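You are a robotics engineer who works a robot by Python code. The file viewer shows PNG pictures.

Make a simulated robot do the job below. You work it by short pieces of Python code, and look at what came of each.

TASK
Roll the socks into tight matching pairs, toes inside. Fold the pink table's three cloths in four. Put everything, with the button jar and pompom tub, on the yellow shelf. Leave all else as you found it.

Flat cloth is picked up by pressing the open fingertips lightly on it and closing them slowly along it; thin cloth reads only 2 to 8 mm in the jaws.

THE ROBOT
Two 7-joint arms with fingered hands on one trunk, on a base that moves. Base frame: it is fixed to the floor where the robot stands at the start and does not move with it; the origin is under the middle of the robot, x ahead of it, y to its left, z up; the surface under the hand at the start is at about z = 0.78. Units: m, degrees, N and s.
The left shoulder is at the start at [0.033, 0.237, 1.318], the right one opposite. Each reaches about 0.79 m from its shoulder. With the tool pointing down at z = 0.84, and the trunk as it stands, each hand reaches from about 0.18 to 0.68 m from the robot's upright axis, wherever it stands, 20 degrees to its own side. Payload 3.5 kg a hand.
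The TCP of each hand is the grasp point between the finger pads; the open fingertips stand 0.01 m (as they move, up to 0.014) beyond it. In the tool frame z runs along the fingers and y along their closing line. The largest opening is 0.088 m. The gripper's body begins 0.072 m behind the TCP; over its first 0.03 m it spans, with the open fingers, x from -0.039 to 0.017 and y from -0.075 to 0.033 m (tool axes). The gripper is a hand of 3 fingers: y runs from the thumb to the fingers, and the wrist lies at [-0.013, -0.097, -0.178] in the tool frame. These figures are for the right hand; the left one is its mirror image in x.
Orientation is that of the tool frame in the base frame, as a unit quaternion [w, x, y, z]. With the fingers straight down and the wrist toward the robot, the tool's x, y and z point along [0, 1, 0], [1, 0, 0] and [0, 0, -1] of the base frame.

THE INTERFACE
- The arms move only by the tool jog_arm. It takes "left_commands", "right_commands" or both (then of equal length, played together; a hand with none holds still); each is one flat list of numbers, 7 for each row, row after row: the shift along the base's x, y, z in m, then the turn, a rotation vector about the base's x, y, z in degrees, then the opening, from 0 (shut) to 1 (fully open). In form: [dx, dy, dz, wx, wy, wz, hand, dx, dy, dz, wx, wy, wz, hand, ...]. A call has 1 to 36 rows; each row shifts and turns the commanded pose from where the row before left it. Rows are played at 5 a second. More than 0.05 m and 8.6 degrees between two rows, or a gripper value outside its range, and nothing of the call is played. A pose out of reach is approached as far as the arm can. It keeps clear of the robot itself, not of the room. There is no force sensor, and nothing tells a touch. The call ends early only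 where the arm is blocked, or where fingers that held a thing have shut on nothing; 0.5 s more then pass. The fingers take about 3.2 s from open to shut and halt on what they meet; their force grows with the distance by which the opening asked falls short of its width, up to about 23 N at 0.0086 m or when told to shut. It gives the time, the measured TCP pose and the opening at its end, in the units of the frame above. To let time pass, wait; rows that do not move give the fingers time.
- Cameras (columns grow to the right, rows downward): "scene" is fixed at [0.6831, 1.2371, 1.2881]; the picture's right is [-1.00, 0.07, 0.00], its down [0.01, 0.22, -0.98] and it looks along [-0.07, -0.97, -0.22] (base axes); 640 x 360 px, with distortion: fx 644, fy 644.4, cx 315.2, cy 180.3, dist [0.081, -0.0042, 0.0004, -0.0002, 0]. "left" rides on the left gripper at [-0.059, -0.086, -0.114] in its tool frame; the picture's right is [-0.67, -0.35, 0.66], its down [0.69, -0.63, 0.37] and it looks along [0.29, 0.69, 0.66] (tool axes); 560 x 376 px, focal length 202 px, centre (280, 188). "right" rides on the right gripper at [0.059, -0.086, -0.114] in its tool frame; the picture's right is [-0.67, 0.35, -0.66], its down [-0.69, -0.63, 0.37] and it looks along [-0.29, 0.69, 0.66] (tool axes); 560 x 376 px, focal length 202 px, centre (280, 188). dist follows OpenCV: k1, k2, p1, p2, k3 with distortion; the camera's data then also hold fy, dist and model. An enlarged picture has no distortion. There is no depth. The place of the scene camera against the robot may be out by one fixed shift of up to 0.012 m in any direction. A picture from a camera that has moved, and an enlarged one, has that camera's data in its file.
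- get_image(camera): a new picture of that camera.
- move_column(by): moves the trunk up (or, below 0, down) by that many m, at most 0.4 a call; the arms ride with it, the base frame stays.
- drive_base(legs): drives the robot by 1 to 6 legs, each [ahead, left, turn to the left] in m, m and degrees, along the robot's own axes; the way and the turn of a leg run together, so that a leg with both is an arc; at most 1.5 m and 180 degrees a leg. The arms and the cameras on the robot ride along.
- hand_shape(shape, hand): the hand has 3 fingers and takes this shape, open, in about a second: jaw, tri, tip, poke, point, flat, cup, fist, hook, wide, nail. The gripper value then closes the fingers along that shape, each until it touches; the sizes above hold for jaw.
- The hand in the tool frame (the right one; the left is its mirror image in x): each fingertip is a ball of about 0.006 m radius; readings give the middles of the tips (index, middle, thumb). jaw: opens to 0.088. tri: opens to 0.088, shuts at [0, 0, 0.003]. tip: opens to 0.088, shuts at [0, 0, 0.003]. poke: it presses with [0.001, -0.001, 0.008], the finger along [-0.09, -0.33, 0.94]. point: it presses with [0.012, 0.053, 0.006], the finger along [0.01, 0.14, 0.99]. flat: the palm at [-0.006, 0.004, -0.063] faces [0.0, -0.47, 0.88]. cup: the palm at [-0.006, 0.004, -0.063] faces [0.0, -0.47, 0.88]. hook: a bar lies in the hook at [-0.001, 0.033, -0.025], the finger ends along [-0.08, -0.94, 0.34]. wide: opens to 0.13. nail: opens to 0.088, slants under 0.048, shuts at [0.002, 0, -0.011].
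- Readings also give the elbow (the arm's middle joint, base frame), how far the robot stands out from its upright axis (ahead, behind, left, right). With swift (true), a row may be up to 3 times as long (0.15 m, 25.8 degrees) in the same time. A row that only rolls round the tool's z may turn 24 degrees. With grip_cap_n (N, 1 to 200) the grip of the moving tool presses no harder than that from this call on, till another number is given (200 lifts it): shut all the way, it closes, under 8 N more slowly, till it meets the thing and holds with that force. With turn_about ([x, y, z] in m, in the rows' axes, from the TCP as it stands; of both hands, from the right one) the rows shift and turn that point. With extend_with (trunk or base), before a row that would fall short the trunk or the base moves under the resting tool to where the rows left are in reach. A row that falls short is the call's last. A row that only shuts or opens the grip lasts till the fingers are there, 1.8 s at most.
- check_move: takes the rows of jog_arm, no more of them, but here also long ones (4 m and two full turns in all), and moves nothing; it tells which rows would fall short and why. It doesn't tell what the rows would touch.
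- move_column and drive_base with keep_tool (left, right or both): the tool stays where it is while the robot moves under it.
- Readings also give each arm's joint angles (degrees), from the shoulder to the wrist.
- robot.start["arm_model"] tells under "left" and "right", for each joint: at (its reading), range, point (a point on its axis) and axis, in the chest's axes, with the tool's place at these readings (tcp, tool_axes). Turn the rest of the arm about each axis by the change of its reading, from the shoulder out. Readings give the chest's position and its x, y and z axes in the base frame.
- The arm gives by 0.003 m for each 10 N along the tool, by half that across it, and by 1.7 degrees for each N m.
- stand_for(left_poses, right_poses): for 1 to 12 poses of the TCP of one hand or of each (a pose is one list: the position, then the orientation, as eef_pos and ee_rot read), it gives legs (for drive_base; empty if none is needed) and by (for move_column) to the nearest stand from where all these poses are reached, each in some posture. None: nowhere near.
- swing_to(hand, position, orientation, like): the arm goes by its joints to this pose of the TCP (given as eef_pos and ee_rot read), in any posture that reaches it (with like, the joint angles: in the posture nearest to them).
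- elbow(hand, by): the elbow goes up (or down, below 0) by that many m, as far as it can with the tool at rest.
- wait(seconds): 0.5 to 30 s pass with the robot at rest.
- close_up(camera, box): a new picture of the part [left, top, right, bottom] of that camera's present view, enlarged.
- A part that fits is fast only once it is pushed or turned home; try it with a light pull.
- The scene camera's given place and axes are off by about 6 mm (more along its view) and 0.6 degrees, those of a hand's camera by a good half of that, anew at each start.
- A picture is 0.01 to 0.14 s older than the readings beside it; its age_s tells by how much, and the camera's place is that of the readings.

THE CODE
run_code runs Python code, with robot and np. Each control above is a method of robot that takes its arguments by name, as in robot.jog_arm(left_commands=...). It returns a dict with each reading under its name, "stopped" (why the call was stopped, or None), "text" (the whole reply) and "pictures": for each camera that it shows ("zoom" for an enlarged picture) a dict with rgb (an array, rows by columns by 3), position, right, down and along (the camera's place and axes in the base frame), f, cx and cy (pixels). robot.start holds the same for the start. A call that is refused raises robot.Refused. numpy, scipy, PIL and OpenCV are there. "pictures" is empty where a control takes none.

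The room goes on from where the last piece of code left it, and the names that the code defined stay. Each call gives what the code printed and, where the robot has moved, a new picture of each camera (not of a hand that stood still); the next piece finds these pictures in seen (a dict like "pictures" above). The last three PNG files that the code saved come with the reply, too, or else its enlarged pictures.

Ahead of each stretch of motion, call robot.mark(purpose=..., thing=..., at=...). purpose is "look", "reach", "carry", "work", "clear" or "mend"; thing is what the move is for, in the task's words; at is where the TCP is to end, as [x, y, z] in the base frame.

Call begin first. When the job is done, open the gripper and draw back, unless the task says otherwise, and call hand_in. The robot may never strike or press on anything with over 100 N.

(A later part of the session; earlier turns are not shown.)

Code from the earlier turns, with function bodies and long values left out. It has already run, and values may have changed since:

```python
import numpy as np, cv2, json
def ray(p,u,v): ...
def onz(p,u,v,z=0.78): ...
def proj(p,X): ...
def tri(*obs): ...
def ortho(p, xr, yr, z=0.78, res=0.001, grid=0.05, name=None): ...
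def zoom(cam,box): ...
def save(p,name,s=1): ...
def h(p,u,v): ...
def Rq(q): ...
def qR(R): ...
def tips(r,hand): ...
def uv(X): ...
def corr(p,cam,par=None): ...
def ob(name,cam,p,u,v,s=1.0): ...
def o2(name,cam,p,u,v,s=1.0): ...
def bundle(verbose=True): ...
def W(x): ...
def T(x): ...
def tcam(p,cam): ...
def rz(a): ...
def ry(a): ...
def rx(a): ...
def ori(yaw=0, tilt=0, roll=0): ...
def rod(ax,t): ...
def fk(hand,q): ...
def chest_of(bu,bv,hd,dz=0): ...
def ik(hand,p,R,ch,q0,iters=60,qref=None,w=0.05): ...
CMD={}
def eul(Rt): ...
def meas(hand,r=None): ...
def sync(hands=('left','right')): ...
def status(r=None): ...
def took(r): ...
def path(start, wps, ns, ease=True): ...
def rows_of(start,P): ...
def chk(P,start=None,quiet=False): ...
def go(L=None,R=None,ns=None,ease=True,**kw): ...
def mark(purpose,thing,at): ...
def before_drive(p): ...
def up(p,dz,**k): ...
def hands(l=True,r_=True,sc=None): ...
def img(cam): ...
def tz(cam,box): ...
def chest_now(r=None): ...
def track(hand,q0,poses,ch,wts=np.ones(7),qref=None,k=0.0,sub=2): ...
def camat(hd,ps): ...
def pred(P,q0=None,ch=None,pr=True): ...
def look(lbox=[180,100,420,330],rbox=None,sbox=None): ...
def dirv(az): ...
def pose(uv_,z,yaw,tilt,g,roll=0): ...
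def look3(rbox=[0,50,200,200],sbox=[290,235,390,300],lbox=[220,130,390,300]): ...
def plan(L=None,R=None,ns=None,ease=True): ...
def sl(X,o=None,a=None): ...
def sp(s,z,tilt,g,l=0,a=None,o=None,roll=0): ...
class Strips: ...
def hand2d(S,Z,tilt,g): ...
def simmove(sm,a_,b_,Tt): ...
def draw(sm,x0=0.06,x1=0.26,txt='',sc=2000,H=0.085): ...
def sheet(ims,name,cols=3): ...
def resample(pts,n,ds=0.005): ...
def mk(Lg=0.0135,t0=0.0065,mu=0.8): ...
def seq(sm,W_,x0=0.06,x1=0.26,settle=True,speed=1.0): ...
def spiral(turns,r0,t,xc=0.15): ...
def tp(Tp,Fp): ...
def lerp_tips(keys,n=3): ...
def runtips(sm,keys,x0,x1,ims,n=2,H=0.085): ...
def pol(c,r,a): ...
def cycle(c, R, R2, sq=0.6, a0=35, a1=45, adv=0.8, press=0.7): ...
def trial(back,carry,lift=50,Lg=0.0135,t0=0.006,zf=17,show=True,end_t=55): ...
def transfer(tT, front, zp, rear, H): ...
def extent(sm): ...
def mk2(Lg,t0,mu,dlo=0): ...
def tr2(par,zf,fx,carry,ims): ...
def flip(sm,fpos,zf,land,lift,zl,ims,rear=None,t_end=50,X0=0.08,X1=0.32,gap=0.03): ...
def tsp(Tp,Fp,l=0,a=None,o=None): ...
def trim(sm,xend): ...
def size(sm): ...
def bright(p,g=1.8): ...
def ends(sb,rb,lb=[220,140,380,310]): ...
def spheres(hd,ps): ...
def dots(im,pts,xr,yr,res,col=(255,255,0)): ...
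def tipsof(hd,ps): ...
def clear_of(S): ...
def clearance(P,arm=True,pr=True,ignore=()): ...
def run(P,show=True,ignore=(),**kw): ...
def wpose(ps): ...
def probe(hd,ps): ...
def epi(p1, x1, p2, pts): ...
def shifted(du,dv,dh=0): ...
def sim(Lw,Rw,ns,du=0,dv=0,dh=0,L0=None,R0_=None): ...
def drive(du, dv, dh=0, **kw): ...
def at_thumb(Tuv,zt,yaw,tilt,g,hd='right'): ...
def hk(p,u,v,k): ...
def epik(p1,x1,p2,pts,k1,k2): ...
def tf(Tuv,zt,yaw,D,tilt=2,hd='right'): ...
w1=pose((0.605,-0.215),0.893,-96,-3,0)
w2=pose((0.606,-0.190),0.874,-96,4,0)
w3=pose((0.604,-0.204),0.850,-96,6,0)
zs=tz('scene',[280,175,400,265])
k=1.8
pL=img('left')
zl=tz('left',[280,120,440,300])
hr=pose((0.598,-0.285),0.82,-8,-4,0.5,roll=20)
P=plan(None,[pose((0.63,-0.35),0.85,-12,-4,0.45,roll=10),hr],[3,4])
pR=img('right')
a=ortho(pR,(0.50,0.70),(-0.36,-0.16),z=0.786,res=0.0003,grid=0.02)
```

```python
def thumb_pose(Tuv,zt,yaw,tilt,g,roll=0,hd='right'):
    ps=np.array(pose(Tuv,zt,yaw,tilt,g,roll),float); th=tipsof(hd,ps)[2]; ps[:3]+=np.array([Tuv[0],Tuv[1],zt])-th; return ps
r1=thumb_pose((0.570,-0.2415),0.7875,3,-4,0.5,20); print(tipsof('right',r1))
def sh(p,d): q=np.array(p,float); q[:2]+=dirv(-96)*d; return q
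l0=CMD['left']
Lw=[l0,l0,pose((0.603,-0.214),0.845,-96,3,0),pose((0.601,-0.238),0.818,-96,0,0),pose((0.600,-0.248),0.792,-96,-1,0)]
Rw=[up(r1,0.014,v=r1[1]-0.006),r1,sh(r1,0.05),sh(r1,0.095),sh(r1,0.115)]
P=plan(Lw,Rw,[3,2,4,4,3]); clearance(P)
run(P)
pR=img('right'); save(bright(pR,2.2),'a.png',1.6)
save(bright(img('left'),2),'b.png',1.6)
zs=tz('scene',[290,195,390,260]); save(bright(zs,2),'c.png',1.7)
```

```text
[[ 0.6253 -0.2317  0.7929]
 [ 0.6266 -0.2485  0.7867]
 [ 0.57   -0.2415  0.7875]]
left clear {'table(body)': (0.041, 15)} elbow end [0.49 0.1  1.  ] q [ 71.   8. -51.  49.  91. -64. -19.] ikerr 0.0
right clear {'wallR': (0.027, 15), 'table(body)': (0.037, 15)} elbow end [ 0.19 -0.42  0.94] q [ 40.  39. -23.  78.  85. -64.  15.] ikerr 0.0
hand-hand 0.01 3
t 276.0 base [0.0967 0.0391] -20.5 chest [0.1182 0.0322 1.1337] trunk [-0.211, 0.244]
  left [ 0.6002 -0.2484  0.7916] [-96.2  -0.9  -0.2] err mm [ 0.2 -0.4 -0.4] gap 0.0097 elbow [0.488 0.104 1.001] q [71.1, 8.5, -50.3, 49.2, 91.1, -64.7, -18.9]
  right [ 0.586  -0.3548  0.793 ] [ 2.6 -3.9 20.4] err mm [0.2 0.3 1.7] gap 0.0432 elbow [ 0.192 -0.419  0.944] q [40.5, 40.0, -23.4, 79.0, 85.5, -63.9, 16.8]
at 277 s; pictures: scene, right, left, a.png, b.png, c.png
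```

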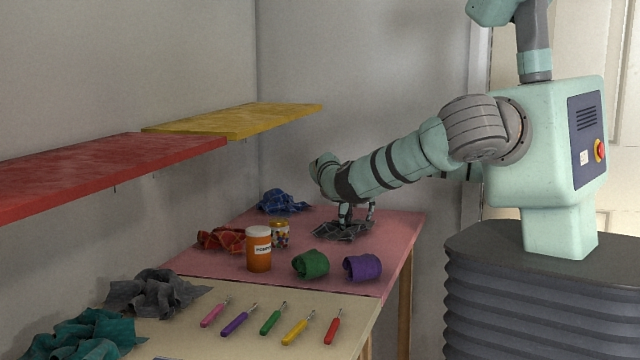

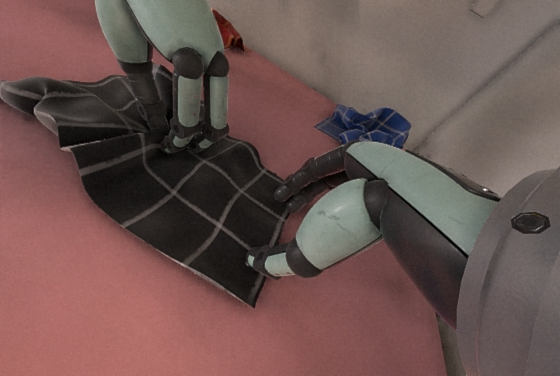

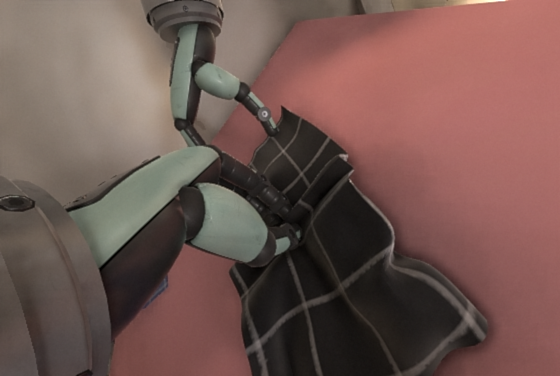

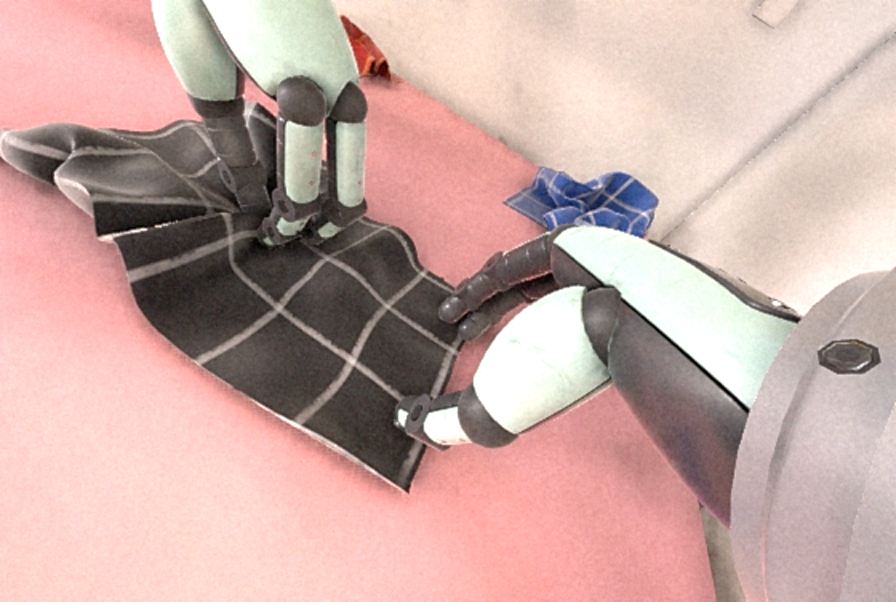

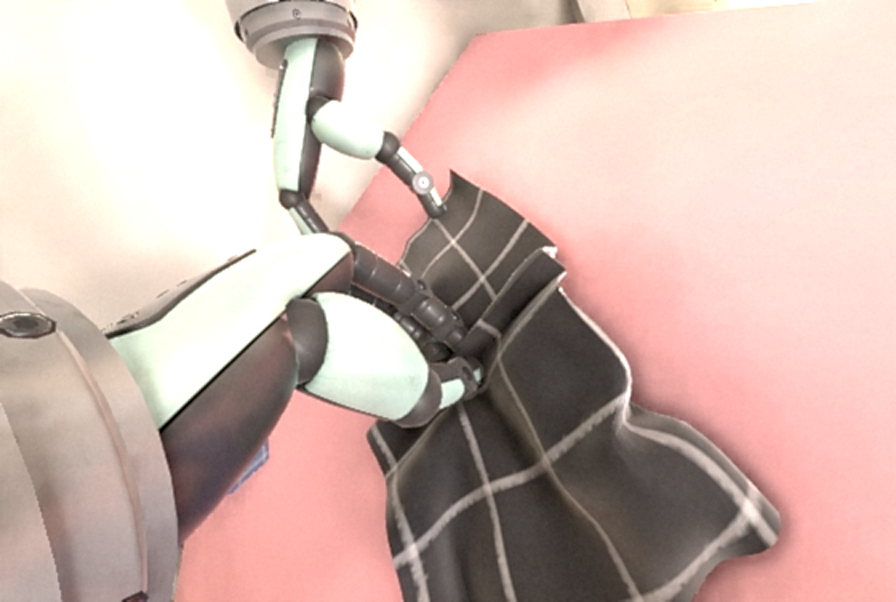

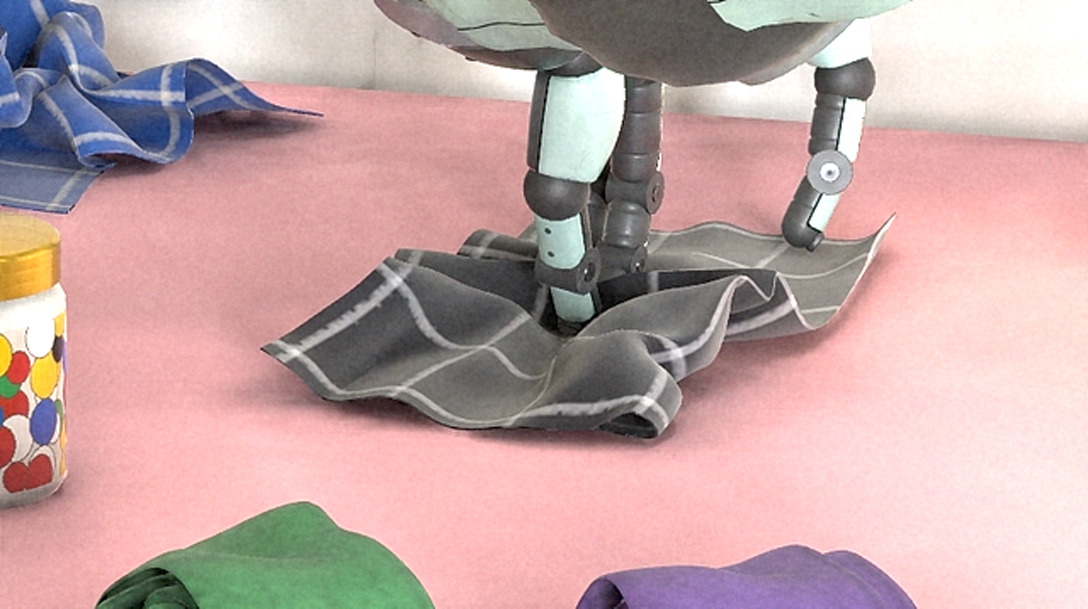

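```python
t0=tipsof('left',CMD['left'])[2]; print(t0)
def lp(dT,zt,tilt,D): return thumb_pose(t0[:2]+dirv(84)*dT,zt,-96,tilt,(D-12)/88,0,'left')
ws=[lp(0.003,0.7882,-9,28),lp(0.022,0.7878,-9,52),lp(0.031,0.7878,-7,68)]
P=plan(ws,None,[3,4,3],ease=False); clearance(P)
run(P)
pR=img('right'); save(bright(pR,2.2),'a.png',1.6)
pL=img('left'); a=ortho(pL,(0.50,0.70),(-0.40,-0.10),z=0.787,res=0.0004,grid=0.02); b=ortho(pR,(0.50,0.70),(-0.40,-0.10),z=0.787,res=0.0004,grid=0.02)
for im in (a,b): dots(im,tipsof('left',CMD['left']),(0.50,0.70),(-0.40,-0.10),0.0004)
save(bright(np.vstack([a,b]),2.2),'b.png',1.1)
zs=tz('scene',[290,195,390,260]); save(bright(zs,2),'c.png',1.7)
```

```text
[ 0.6006 -0.2421  0.7899]
left clear {'table(body)': (0.037, 3)} elbow end [0.49 0.12 0.98] q [ 67.  11. -48.  54.  91. -60. -23.] ikerr 0.0
t 280.6 base [0.0967 0.0391] -20.5 chest [0.1177 0.032  1.1337] trunk [-0.211, 0.244]
  left [ 0.6003 -0.2459  0.7946] [-96.1  -7.    0.1] err mm [-0.1 -1.4  0.7] gap 0.0594 elbow [0.49  0.126 0.985] q [67.0, 11.1, -48.0, 54.7, 91.1, -60.6, -22.4]
  right [ 0.5854 -0.355   0.7927] [ 2.6 -3.9 20.3] err mm [-0.3  0.1  1.4] gap 0.0437 elbow [ 0.192 -0.419  0.944] q [40.4, 40.0, -23.4, 79.0, 85.4, -63.9, 16.8]
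at 281 s; pictures: scene, left, a.png, b.png, c.png
```

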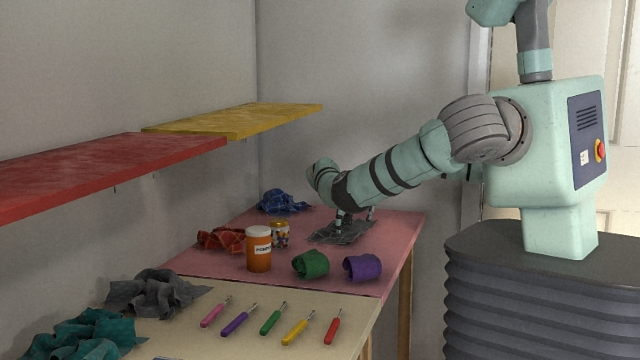

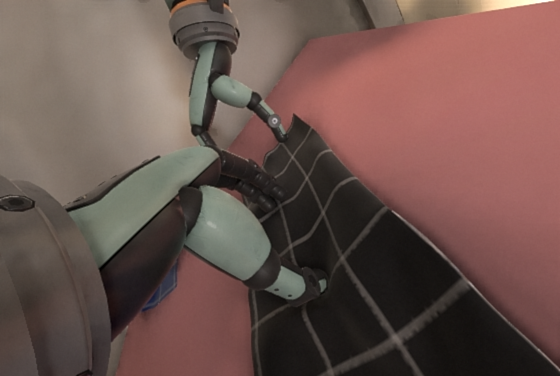

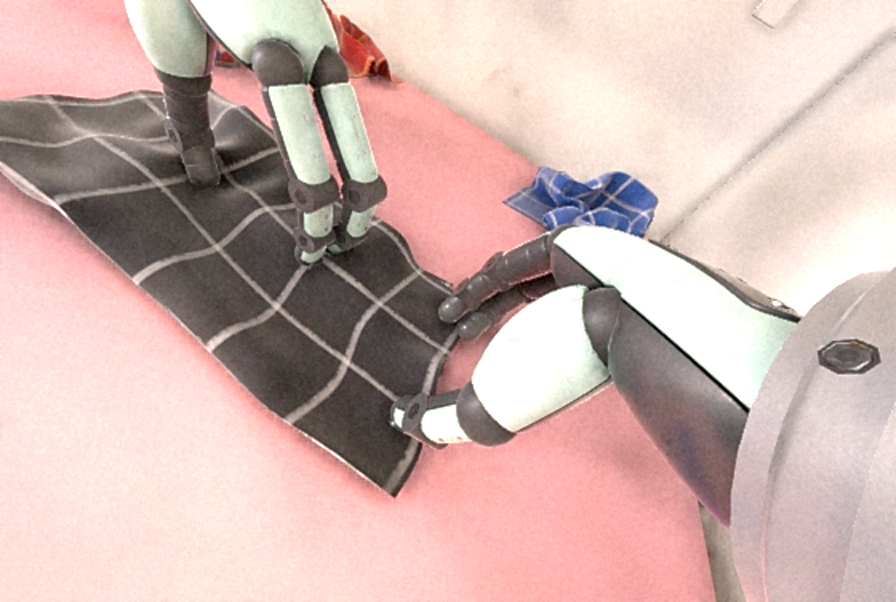

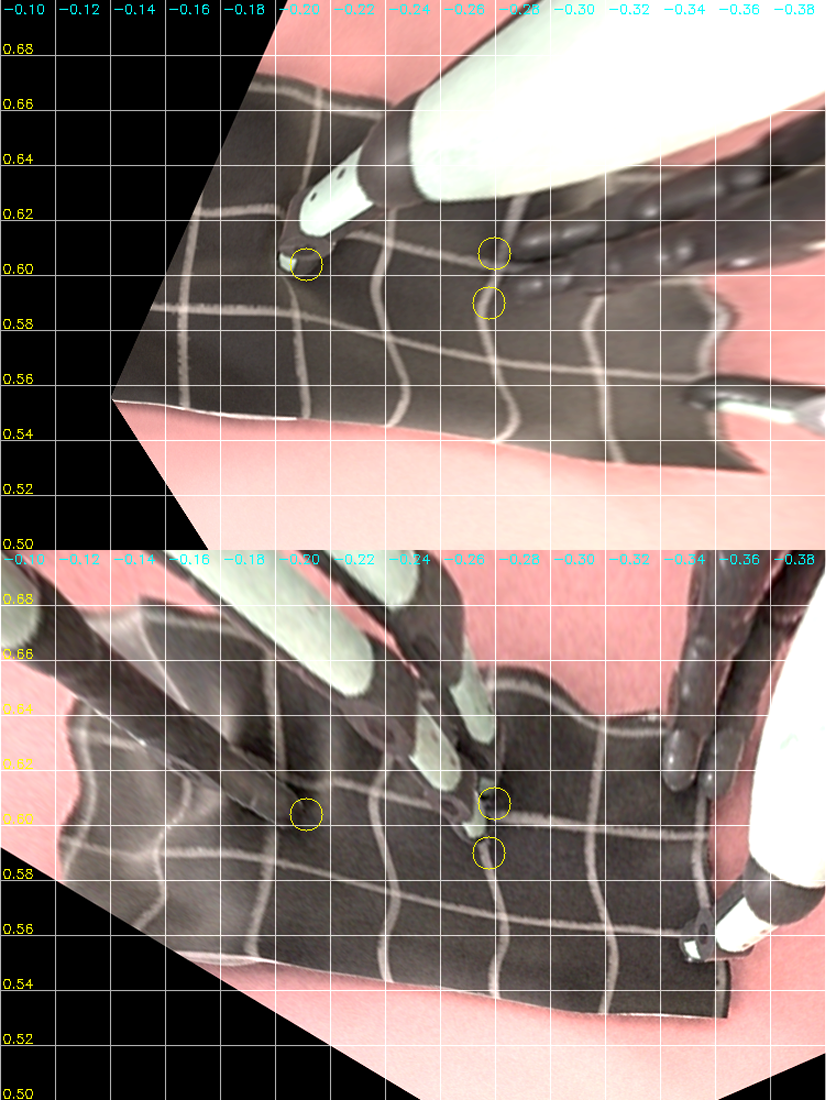

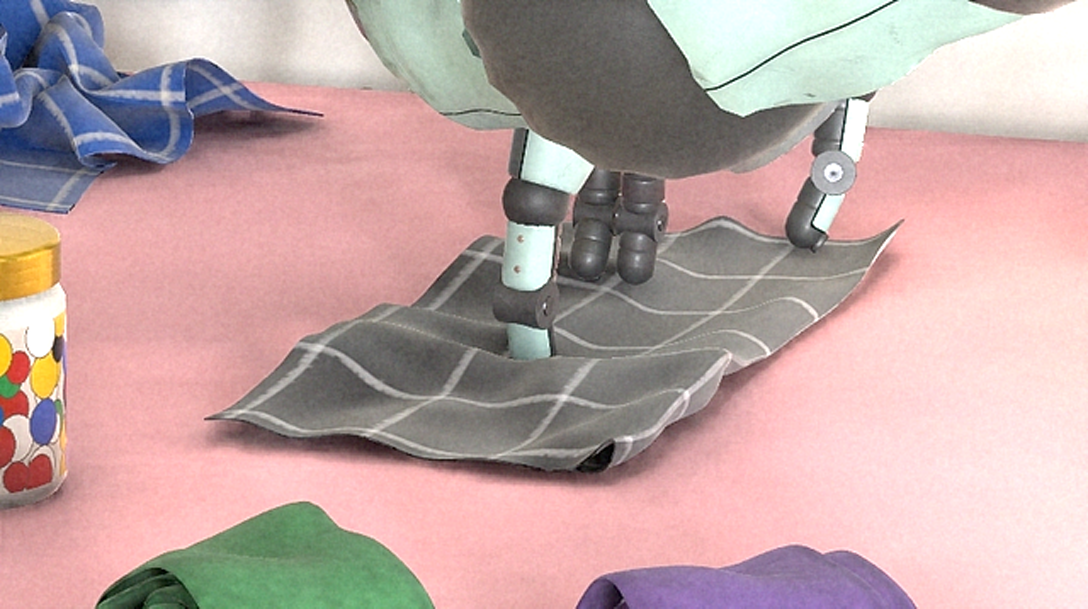

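```python
def finger_pose(Fuv,zf,yaw,tilt,g,hd):
    ps=np.array(pose(Fuv,zf,yaw,tilt,g),float); f=tipsof(hd,ps)[:2].mean(0); ps[:3]+=np.array([Fuv[0],Fuv[1],zf])-f; return ps
def close_on_fingers(ps,hd,n=8,dz=-0.0008,tilt_end=-3):
    f=tipsof(hd,ps)[:2].mean(0); out=[]
    for i in range(1,n+1):
        a=i/n; q=finger_pose(f[:2],f[2],ps[3],ps[4]+(tilt_end-ps[4])*a*a,ps[6]*(1-a),hd); q[2]=ps[2]+dz*a; out.append(q)
    return out
t1=tipsof('left',CMD['left'])[2]
p1=thumb_pose(t1[:2],0.7868,-96,-0.5,(58-12)/88,0,'left'); print(p1,tipsof('left',p1))
cs=close_on_fingers(p1,'left',6)
rr=CMD['right']; R1=up(rr,0.03,v=-0.365); R2=pose((0.66,-0.41),0.865,-16,-4,0.45)
mark('work','black cloth',up(cs[-1],0.12))
P=plan([up(p1,0.002,tilt=-4),p1]+cs+[cs[-1]],[rr,rr,rr,R1,up(R1,0.015,u=0.60,v=-0.378,roll=14),up(R2,0,u=0.63,v=-0.395,roll=7),R2,R2,R2],[2,2,2,2,2,2,2,2,2],ease=False); clearance(P)
run(P,grip_cap_n=9)
save(bright(img('left'),2),'b.png',1.6)
zs=tz('scene',[290,195,390,260]); save(bright(zs,2),'c.png',1.7)
```

```text
[  0.6008  -0.2401   0.7891 -96.      -0.5      0.       0.5227] [[ 0.5908 -0.2682  0.7863]
 [ 0.6087 -0.2701  0.7863]
 [ 0.6039 -0.2112  0.7868]]
left clear {'table(body)': (0.036, 19)} elbow end [0.48 0.09 1.  ] q [ 72.   5. -49.  43.  92. -62. -24.] ikerr 0.0
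right clear {'wallR': (0.017, 7), 'table(body)': (0.037, 5)} elbow end [ 0.27 -0.41  1.  ] q [ 58.  38. -31.  72.  58. -75.  48.] ikerr 0.0
t 284.8 base [0.0967 0.0391] -20.5 chest [0.1185 0.0321 1.1337] trunk [-0.211, 0.244]
  left [ 0.599  -0.2639  0.7896] [-96.   -2.9  -0. ] err mm [ 0.5 -1.1  1.3] gap 0.0073 elbow [0.481 0.091 1.002] q [71.7, 5.6, -48.7, 44.7, 91.0, -62.1, -22.8]
  right [ 0.6594 -0.4104  0.8653] [-16.1  -4.1  -0. ] err mm [-0.6 -0.4  0.3] gap 0.0392 elbow [ 0.264 -0.412  0.998] q [57.7, 38.3, -31.1, 73.6, 57.7, -75.9, 48.8]
at 285 s; pictures: scene, right, left, b.png, c.png
```

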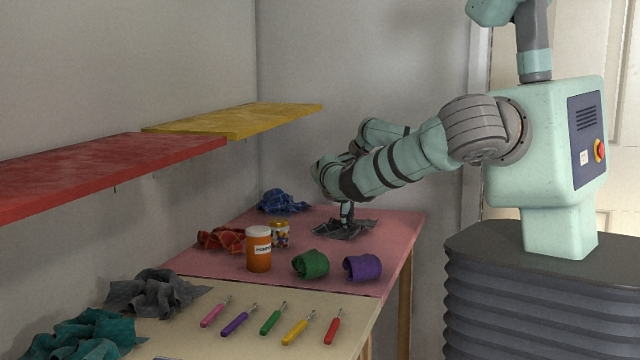

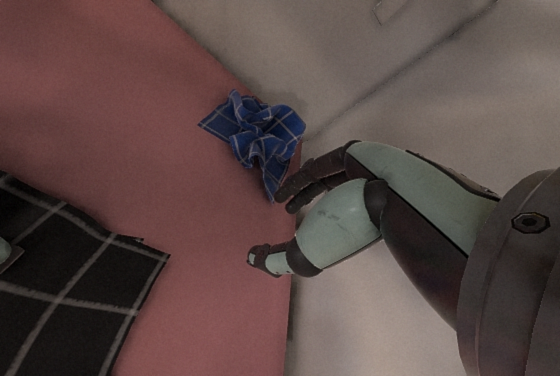

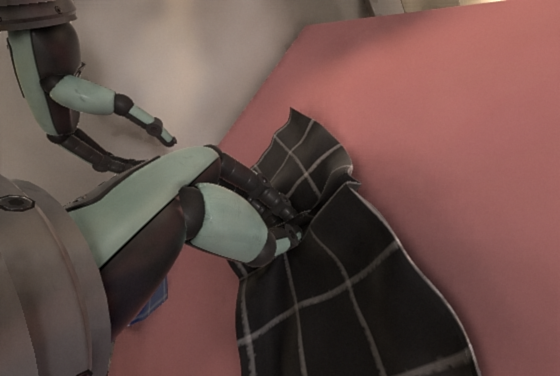

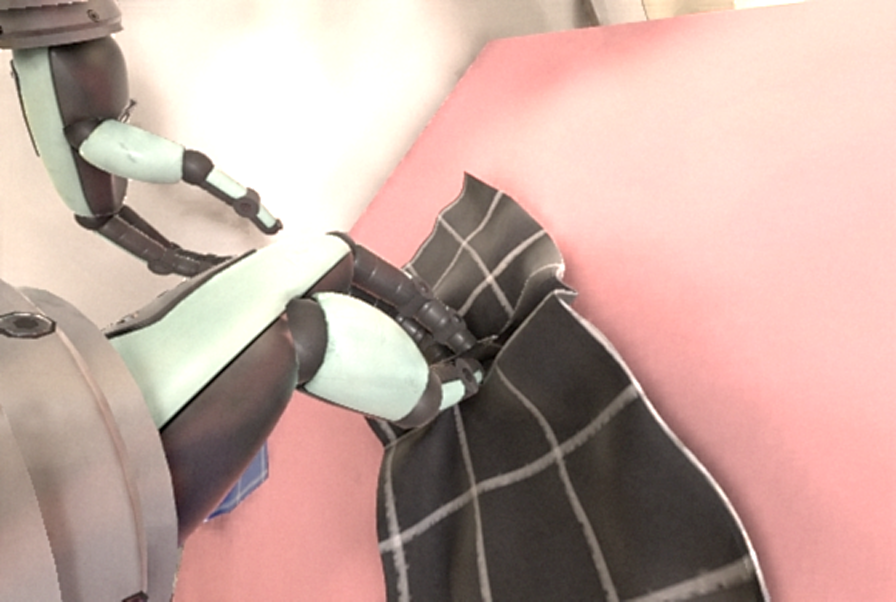

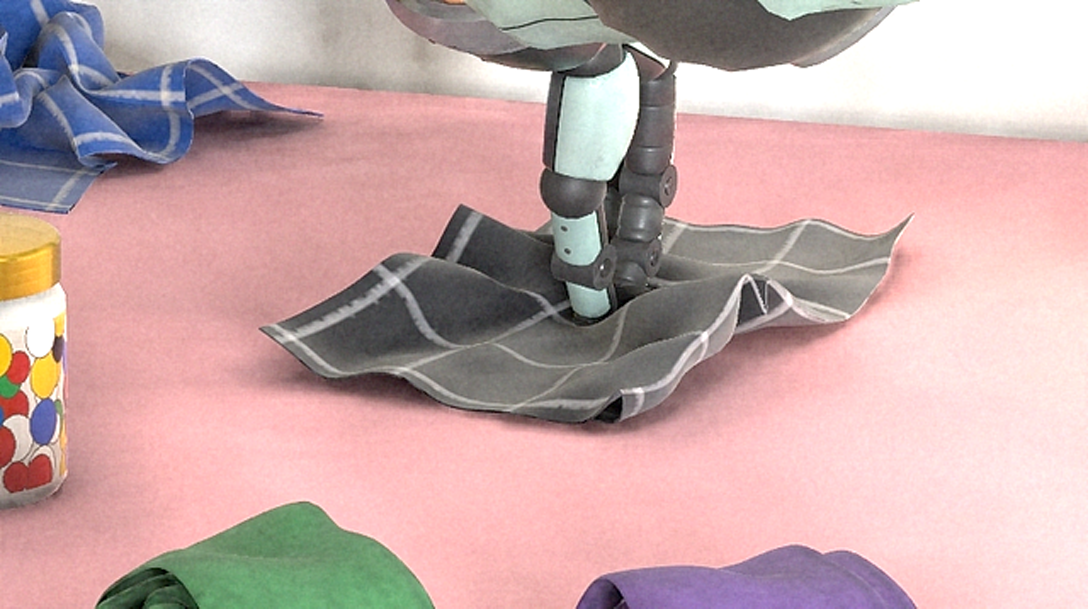

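```python
cl=CMD['left'].copy()
w1=up(cl,0.05,v=-0.255); w2=up(cl,0.125,u=0.598,v=-0.225)
P=plan([w1,w2],None,[4,5]); clearance(P)
run(P)
save(bright(img('left'),2),'a.png',1.6)
zs=tz('scene',[300,165,390,245]); save(bright(zs,2),'c.png',1.9)
```

```text
left clear {'table(body)': (0.044, 0)} elbow end [0.53 0.15 1.04] q [ 76.  20. -48.  70.  97. -77.  -1.] ikerr 0.0
hand-hand 0.032 5
t 287.1 base [0.0967 0.0391] -20.5 chest [0.1196 0.0318 1.1326] trunk [-0.211, 0.244]
  left [ 0.5981 -0.2253  0.9121] [-96.1  -2.8   0.1] err mm [ 0.1 -0.3 -1.2] gap 0.0065 elbow [0.528 0.149 1.041] q [76.2, 21.1, -48.8, 71.7, 97.6, -76.0, 0.1]
  right [ 0.6596 -0.4106  0.8651] [-16.1  -4.    0. ] err mm [-0.4 -0.6  0.1] gap 0.0392 elbow [ 0.264 -0.413  0.997] q [57.8, 38.5, -31.0, 74.0, 57.8, -76.2, 49.0]
at 288 s; pictures: scene, left, a.png, c.png
```

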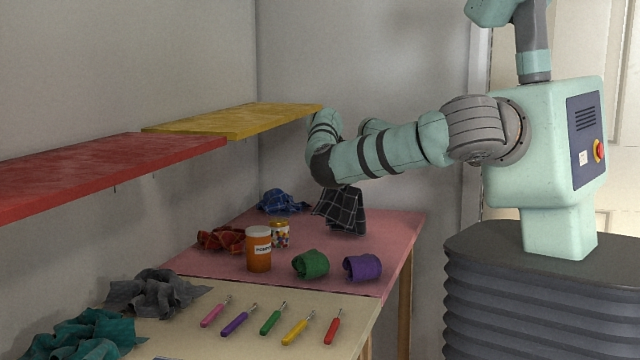

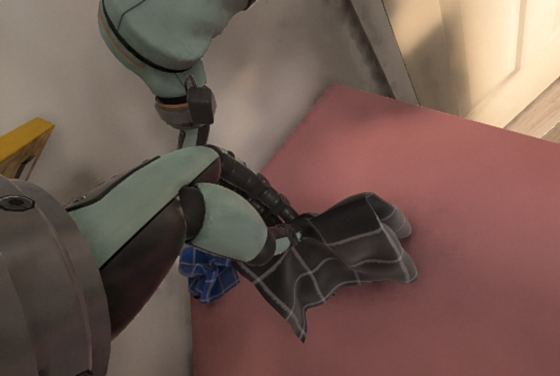

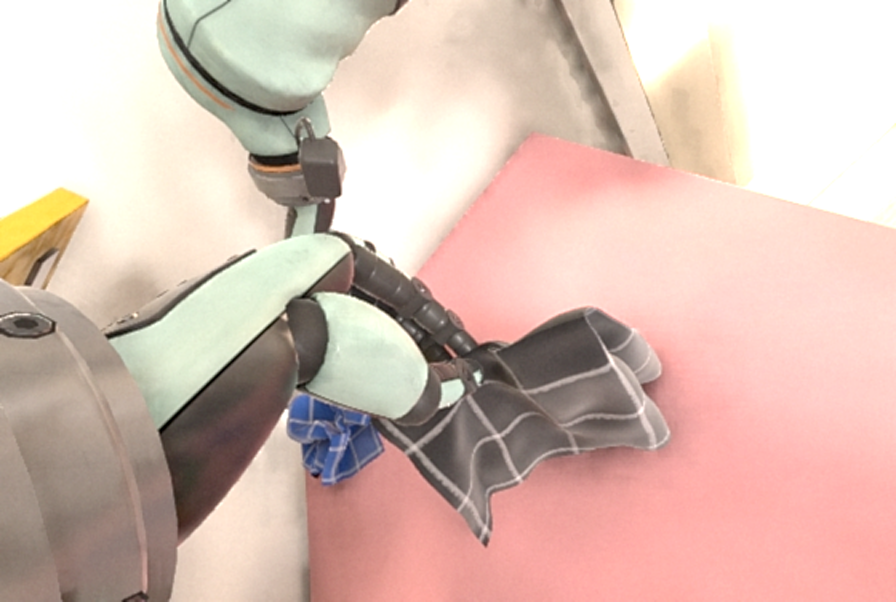

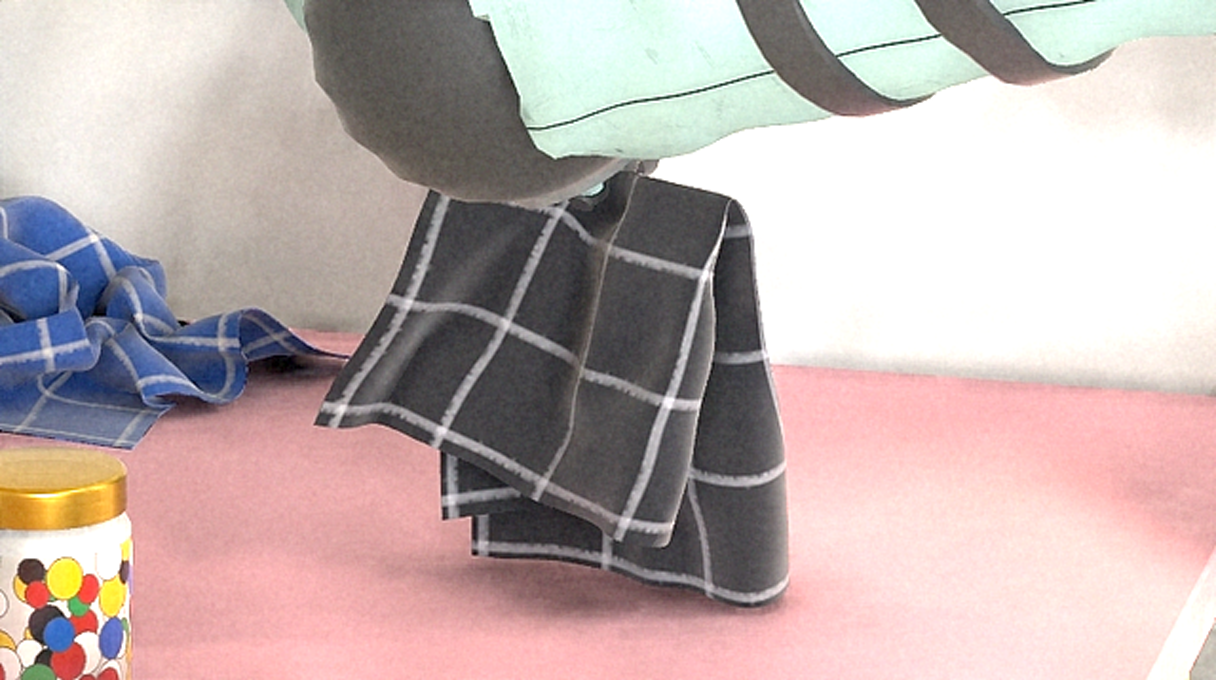

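```python
w1=pose((0.60,-0.198),0.897,-96,-3,0); w2=pose((0.602,-0.170),0.879,-96,2,0)
hr=pose((0.598,-0.27),0.82,-2,-4,0.5,roll=20)
P=plan([w1,w2],[pose((0.63,-0.35),0.85,-10,-4,0.45,roll=10),hr],[3,4]); clearance(P)
mark('mend','black cloth',[0.6,-0.27,0.792])
run(P)
pR=img('right'); save(bright(pR,2.2),'a.png',1.8)
a=ortho(pR,(0.50,0.70),(-0.32,-0.12),z=0.786,res=0.0003,grid=0.02); save(bright(a,2.2),'b.png',1.1)
zs=tz('scene',[295,175,385,255]); save(bright(zs,2),'c.png',1.7)
```

```text
left clear {} elbow end [0.53 0.19 1.03] q [ 71.  27. -51.  79.  98. -79.   1.] ikerr 0.0
right clear {'wallR': (0.036, 1)} elbow end [ 0.21 -0.4   0.94] q [ 42.  37. -30.  92.  69. -66.  43.] ikerr 0.0
hand-hand 0.045 0
t 289.4 base [0.0967 0.0391] -20.5 chest [0.1193 0.0322 1.1326] trunk [-0.211, 0.244]
  left [ 0.6023 -0.1702  0.8776] [-96.1   1.8   0.1] err mm [ 0.3 -0.2 -1.4] gap 0.0065 elbow [0.532 0.191 1.025] q [71.0, 27.7, -50.6, 79.3, 97.7, -78.5, 1.6]
  right [ 0.5979 -0.2699  0.8197] [-2.2 -3.9 20. ] err mm [-0.1  0.1 -0.3] gap 0.0424 elbow [ 0.208 -0.405  0.937] q [42.5, 36.7, -29.9, 92.5, 68.6, -67.0, 44.3]
at 290 s; pictures: scene, right, left, a.png, b.png, c.png
```

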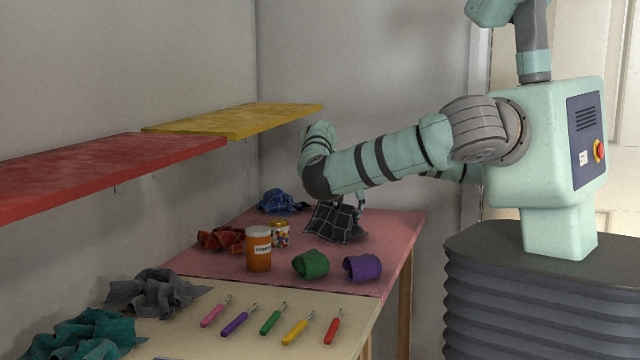

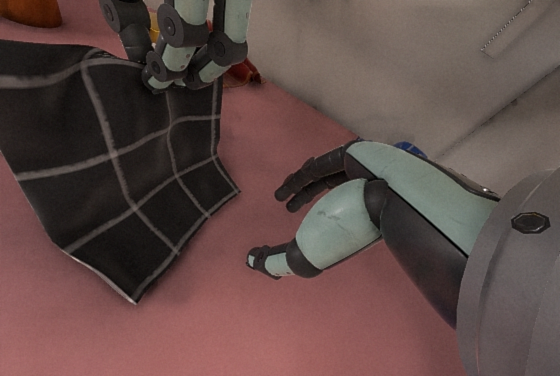

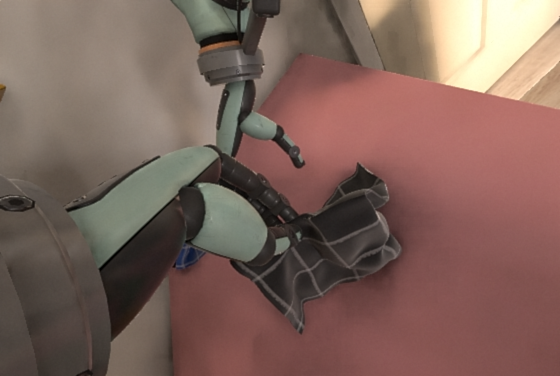

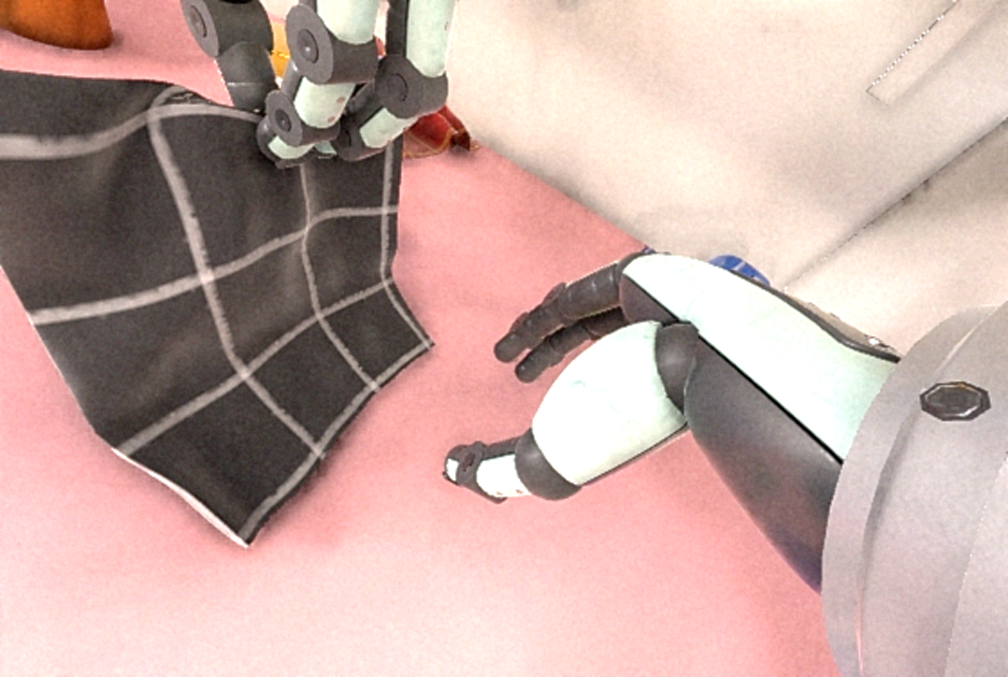

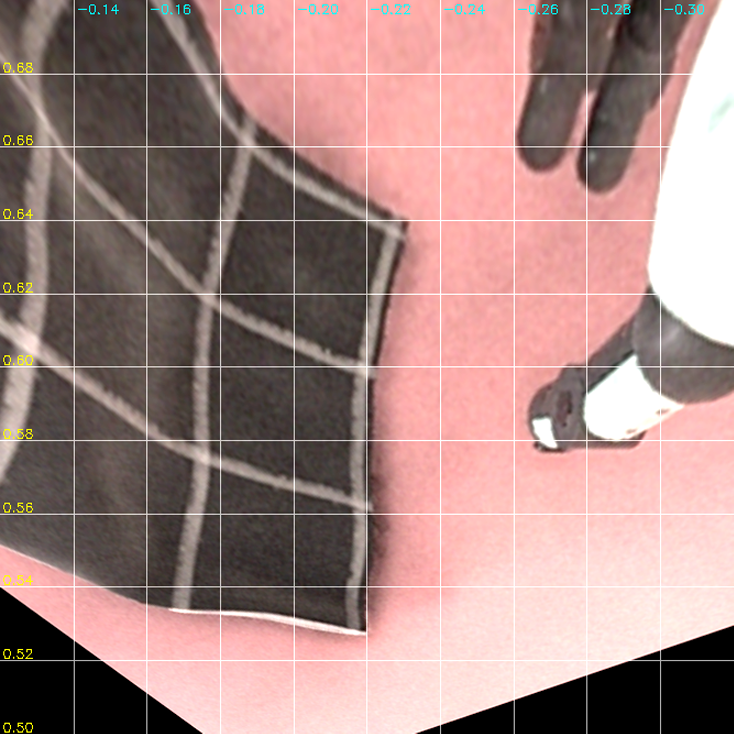

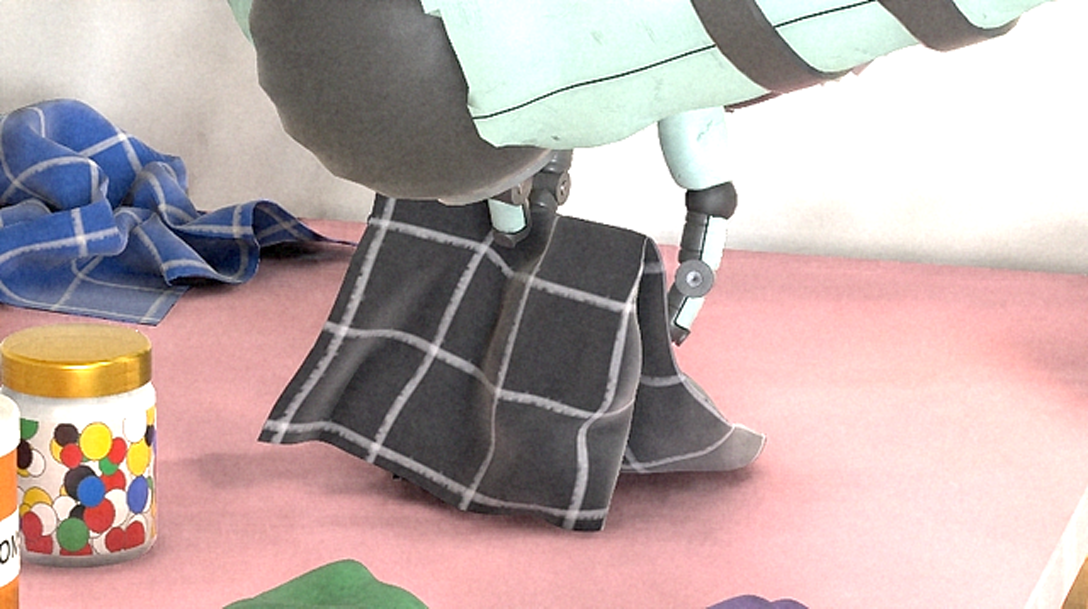

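```python
r1=thumb_pose((0.560,-0.2085),0.7875,3,-4.5,0.5,23)
l0=CMD['left']
def shv(p,du,dv): q=np.array(p,float); q[0]+=du; q[1]+=dv; return q
Lw=[l0,l0,pose((0.600,-0.200),0.868,-96,3,0),pose((0.596,-0.238),0.835,-96,1,0),pose((0.593,-0.258),0.793,-96,-1,0)]
Rw=[up(r1,0.014,v=r1[1]-0.012),r1,shv(r1,0.0,-0.06),up(shv(r1,0.0,-0.123),-0.0003,yaw=0,roll=20),up(shv(r1,0.0,-0.156),-0.0005,yaw=-2,roll=18)]
P=plan(Lw,Rw,[3,2,4,4,4]); clearance(P)
run(P)
pR=img('right'); save(bright(pR,2.2),'a.png',1.6)
save(bright(img('left'),2),'b.png',1.6)
zs=tz('scene',[290,195,390,260]); save(bright(zs,2),'c.png',1.7)
```

```text
left clear {'table(body)': (0.042, 16)} elbow end [0.49 0.09 1.  ] q [ 72.   7. -51.  48.  91. -64. -18.] ikerr 0.0
right clear {'wallR': (0.034, 16), 'table(body)': (0.036, 9)} elbow end [ 0.19 -0.43  0.95] q [ 40.  42. -26.  81.  79. -59.  23.] ikerr 0.0
hand-hand 0.03 4
t 293.8 base [0.0967 0.0392] -20.5 chest [0.1183 0.0321 1.1327] trunk [-0.211, 0.244]
  left [ 0.5933 -0.2585  0.7913] [-96.3  -1.   -0.2] err mm [ 0.3 -0.5 -1.7] gap 0.0065 elbow [0.485 0.095 1.002] q [72.0, 6.9, -50.8, 47.9, 90.7, -64.0, -18.5]
  right [ 0.5876 -0.3646  0.7936] [-2.  -4.6 18.3] err mm [-0.2 -0.8  2.6] gap 0.0443 elbow [ 0.185 -0.429  0.951] q [40.6, 43.1, -27.0, 81.9, 79.5, -59.1, 24.0]
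at 294 s; pictures: scene, right, left, a.png, b.png, c.png
```

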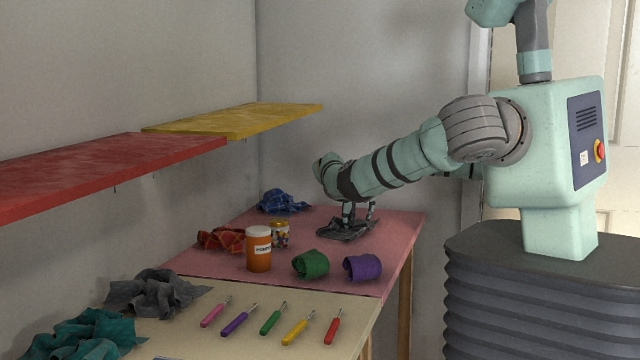

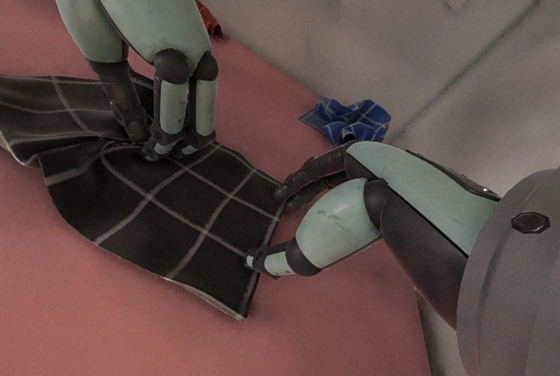

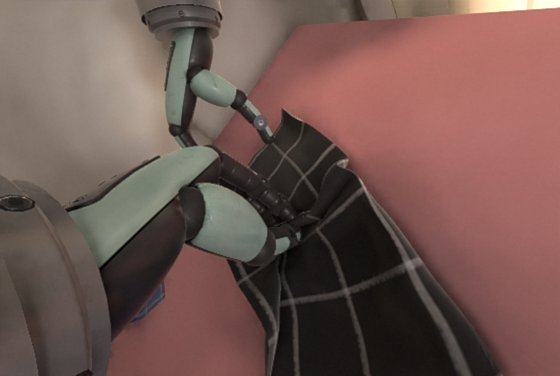

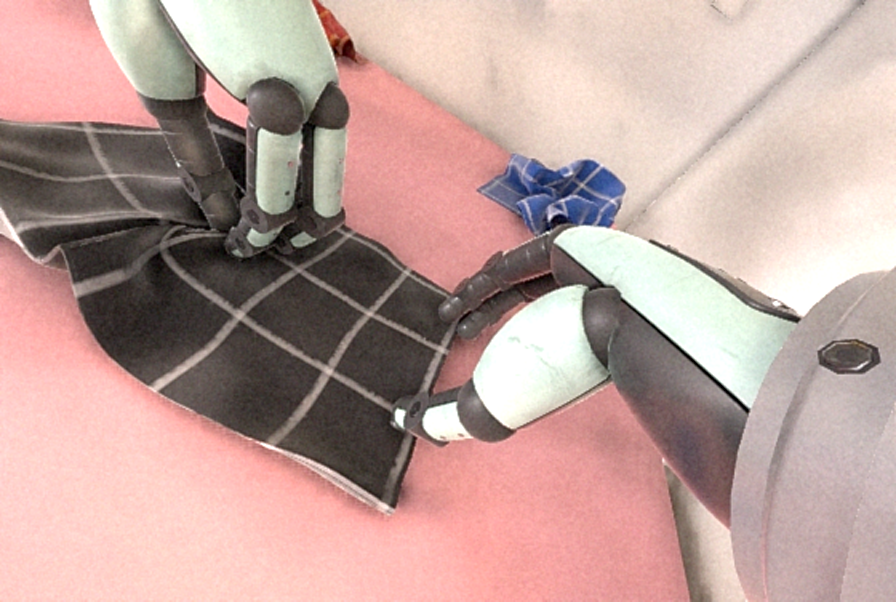

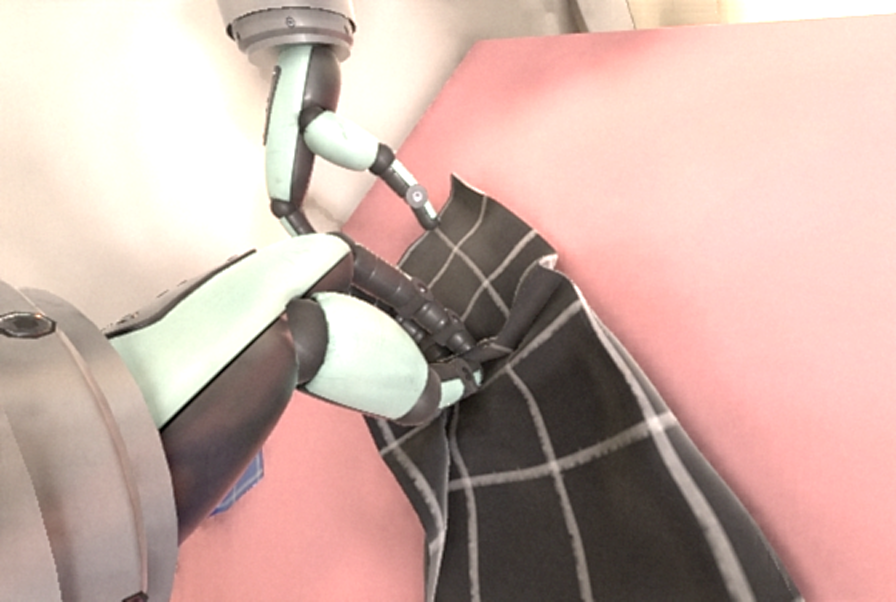

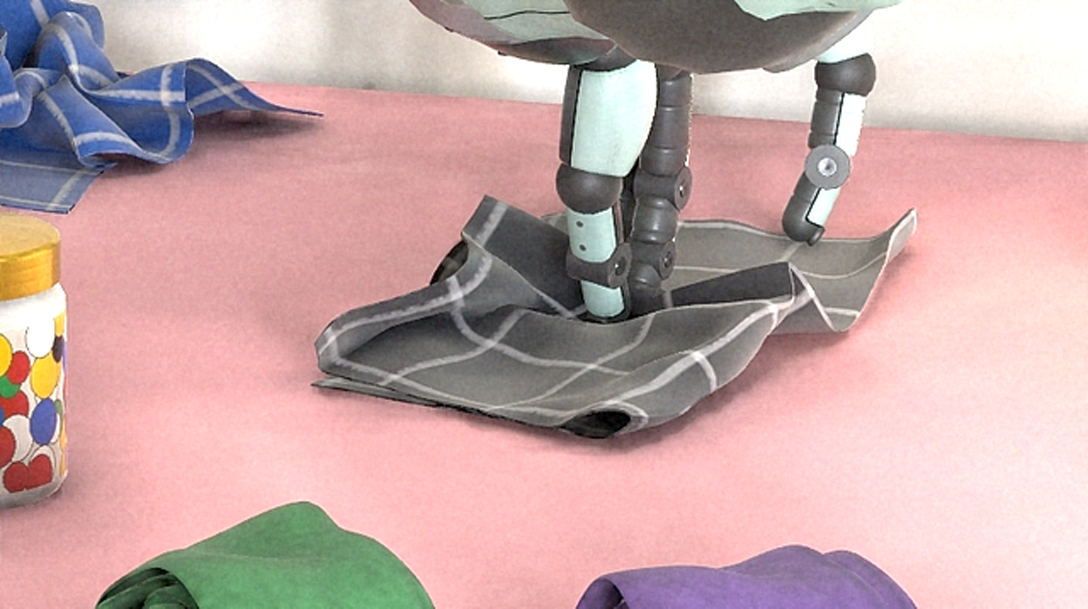

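```python
t0=tipsof('left',CMD['left'])[2]
ws=[lp(0.003,0.7882,-9,26),lp(0.024,0.7878,-10,46),lp(0.036,0.7878,-10,54)]
ws+=[up(ws[-1],0.025,v=ws[-1][1]+0.008),pose((0.60,-0.145),0.845,-94,-4,0.33)]
P=plan(ws,None,[3,4,2,2,4],ease=False); clearance(P)
run(P)
pR=img('right'); pL=img('left'); a=ortho(pL,(0.50,0.72),(-0.42,-0.08),z=0.786,res=0.0004,grid=0.02); b=ortho(pR,(0.50,0.72),(-0.42,-0.08),z=0.786,res=0.0004,grid=0.02)
save(bright(np.vstack([a,b]),2.2),'b.png',1.05)
zs=tz('scene',[290,195,390,260]); save(bright(zs,2),'c.png',1.9)
save(bright(pL,2.2),'a.png',1.8)
```

```text
left clear {'table(body)': (0.036, 3)} elbow end [0.52 0.23 0.99] q [ 62.  31. -49.  85.  93. -70.  -3.] ikerr 0.0
t 297.6 base [0.0967 0.0391] -20.5 chest [0.1187 0.0322 1.1326] trunk [-0.211, 0.244]
  left [ 0.6003 -0.1457  0.8437] [-94.  -4.   0.] err mm [ 0.3 -0.7 -1.3] gap 0.0284 elbow [0.519 0.232 0.99 ] q [61.6, 31.5, -48.1, 85.4, 92.8, -70.1, -3.1]
  right [ 0.5878 -0.3651  0.7931] [-1.8 -4.6 18.2] err mm [-0.  -1.2  2.1] gap 0.0435 elbow [ 0.185 -0.429  0.951] q [40.5, 43.1, -27.0, 81.9, 79.5, -59.0, 23.9]
at 298 s; pictures: scene, left, b.png, c.png, a.png
```

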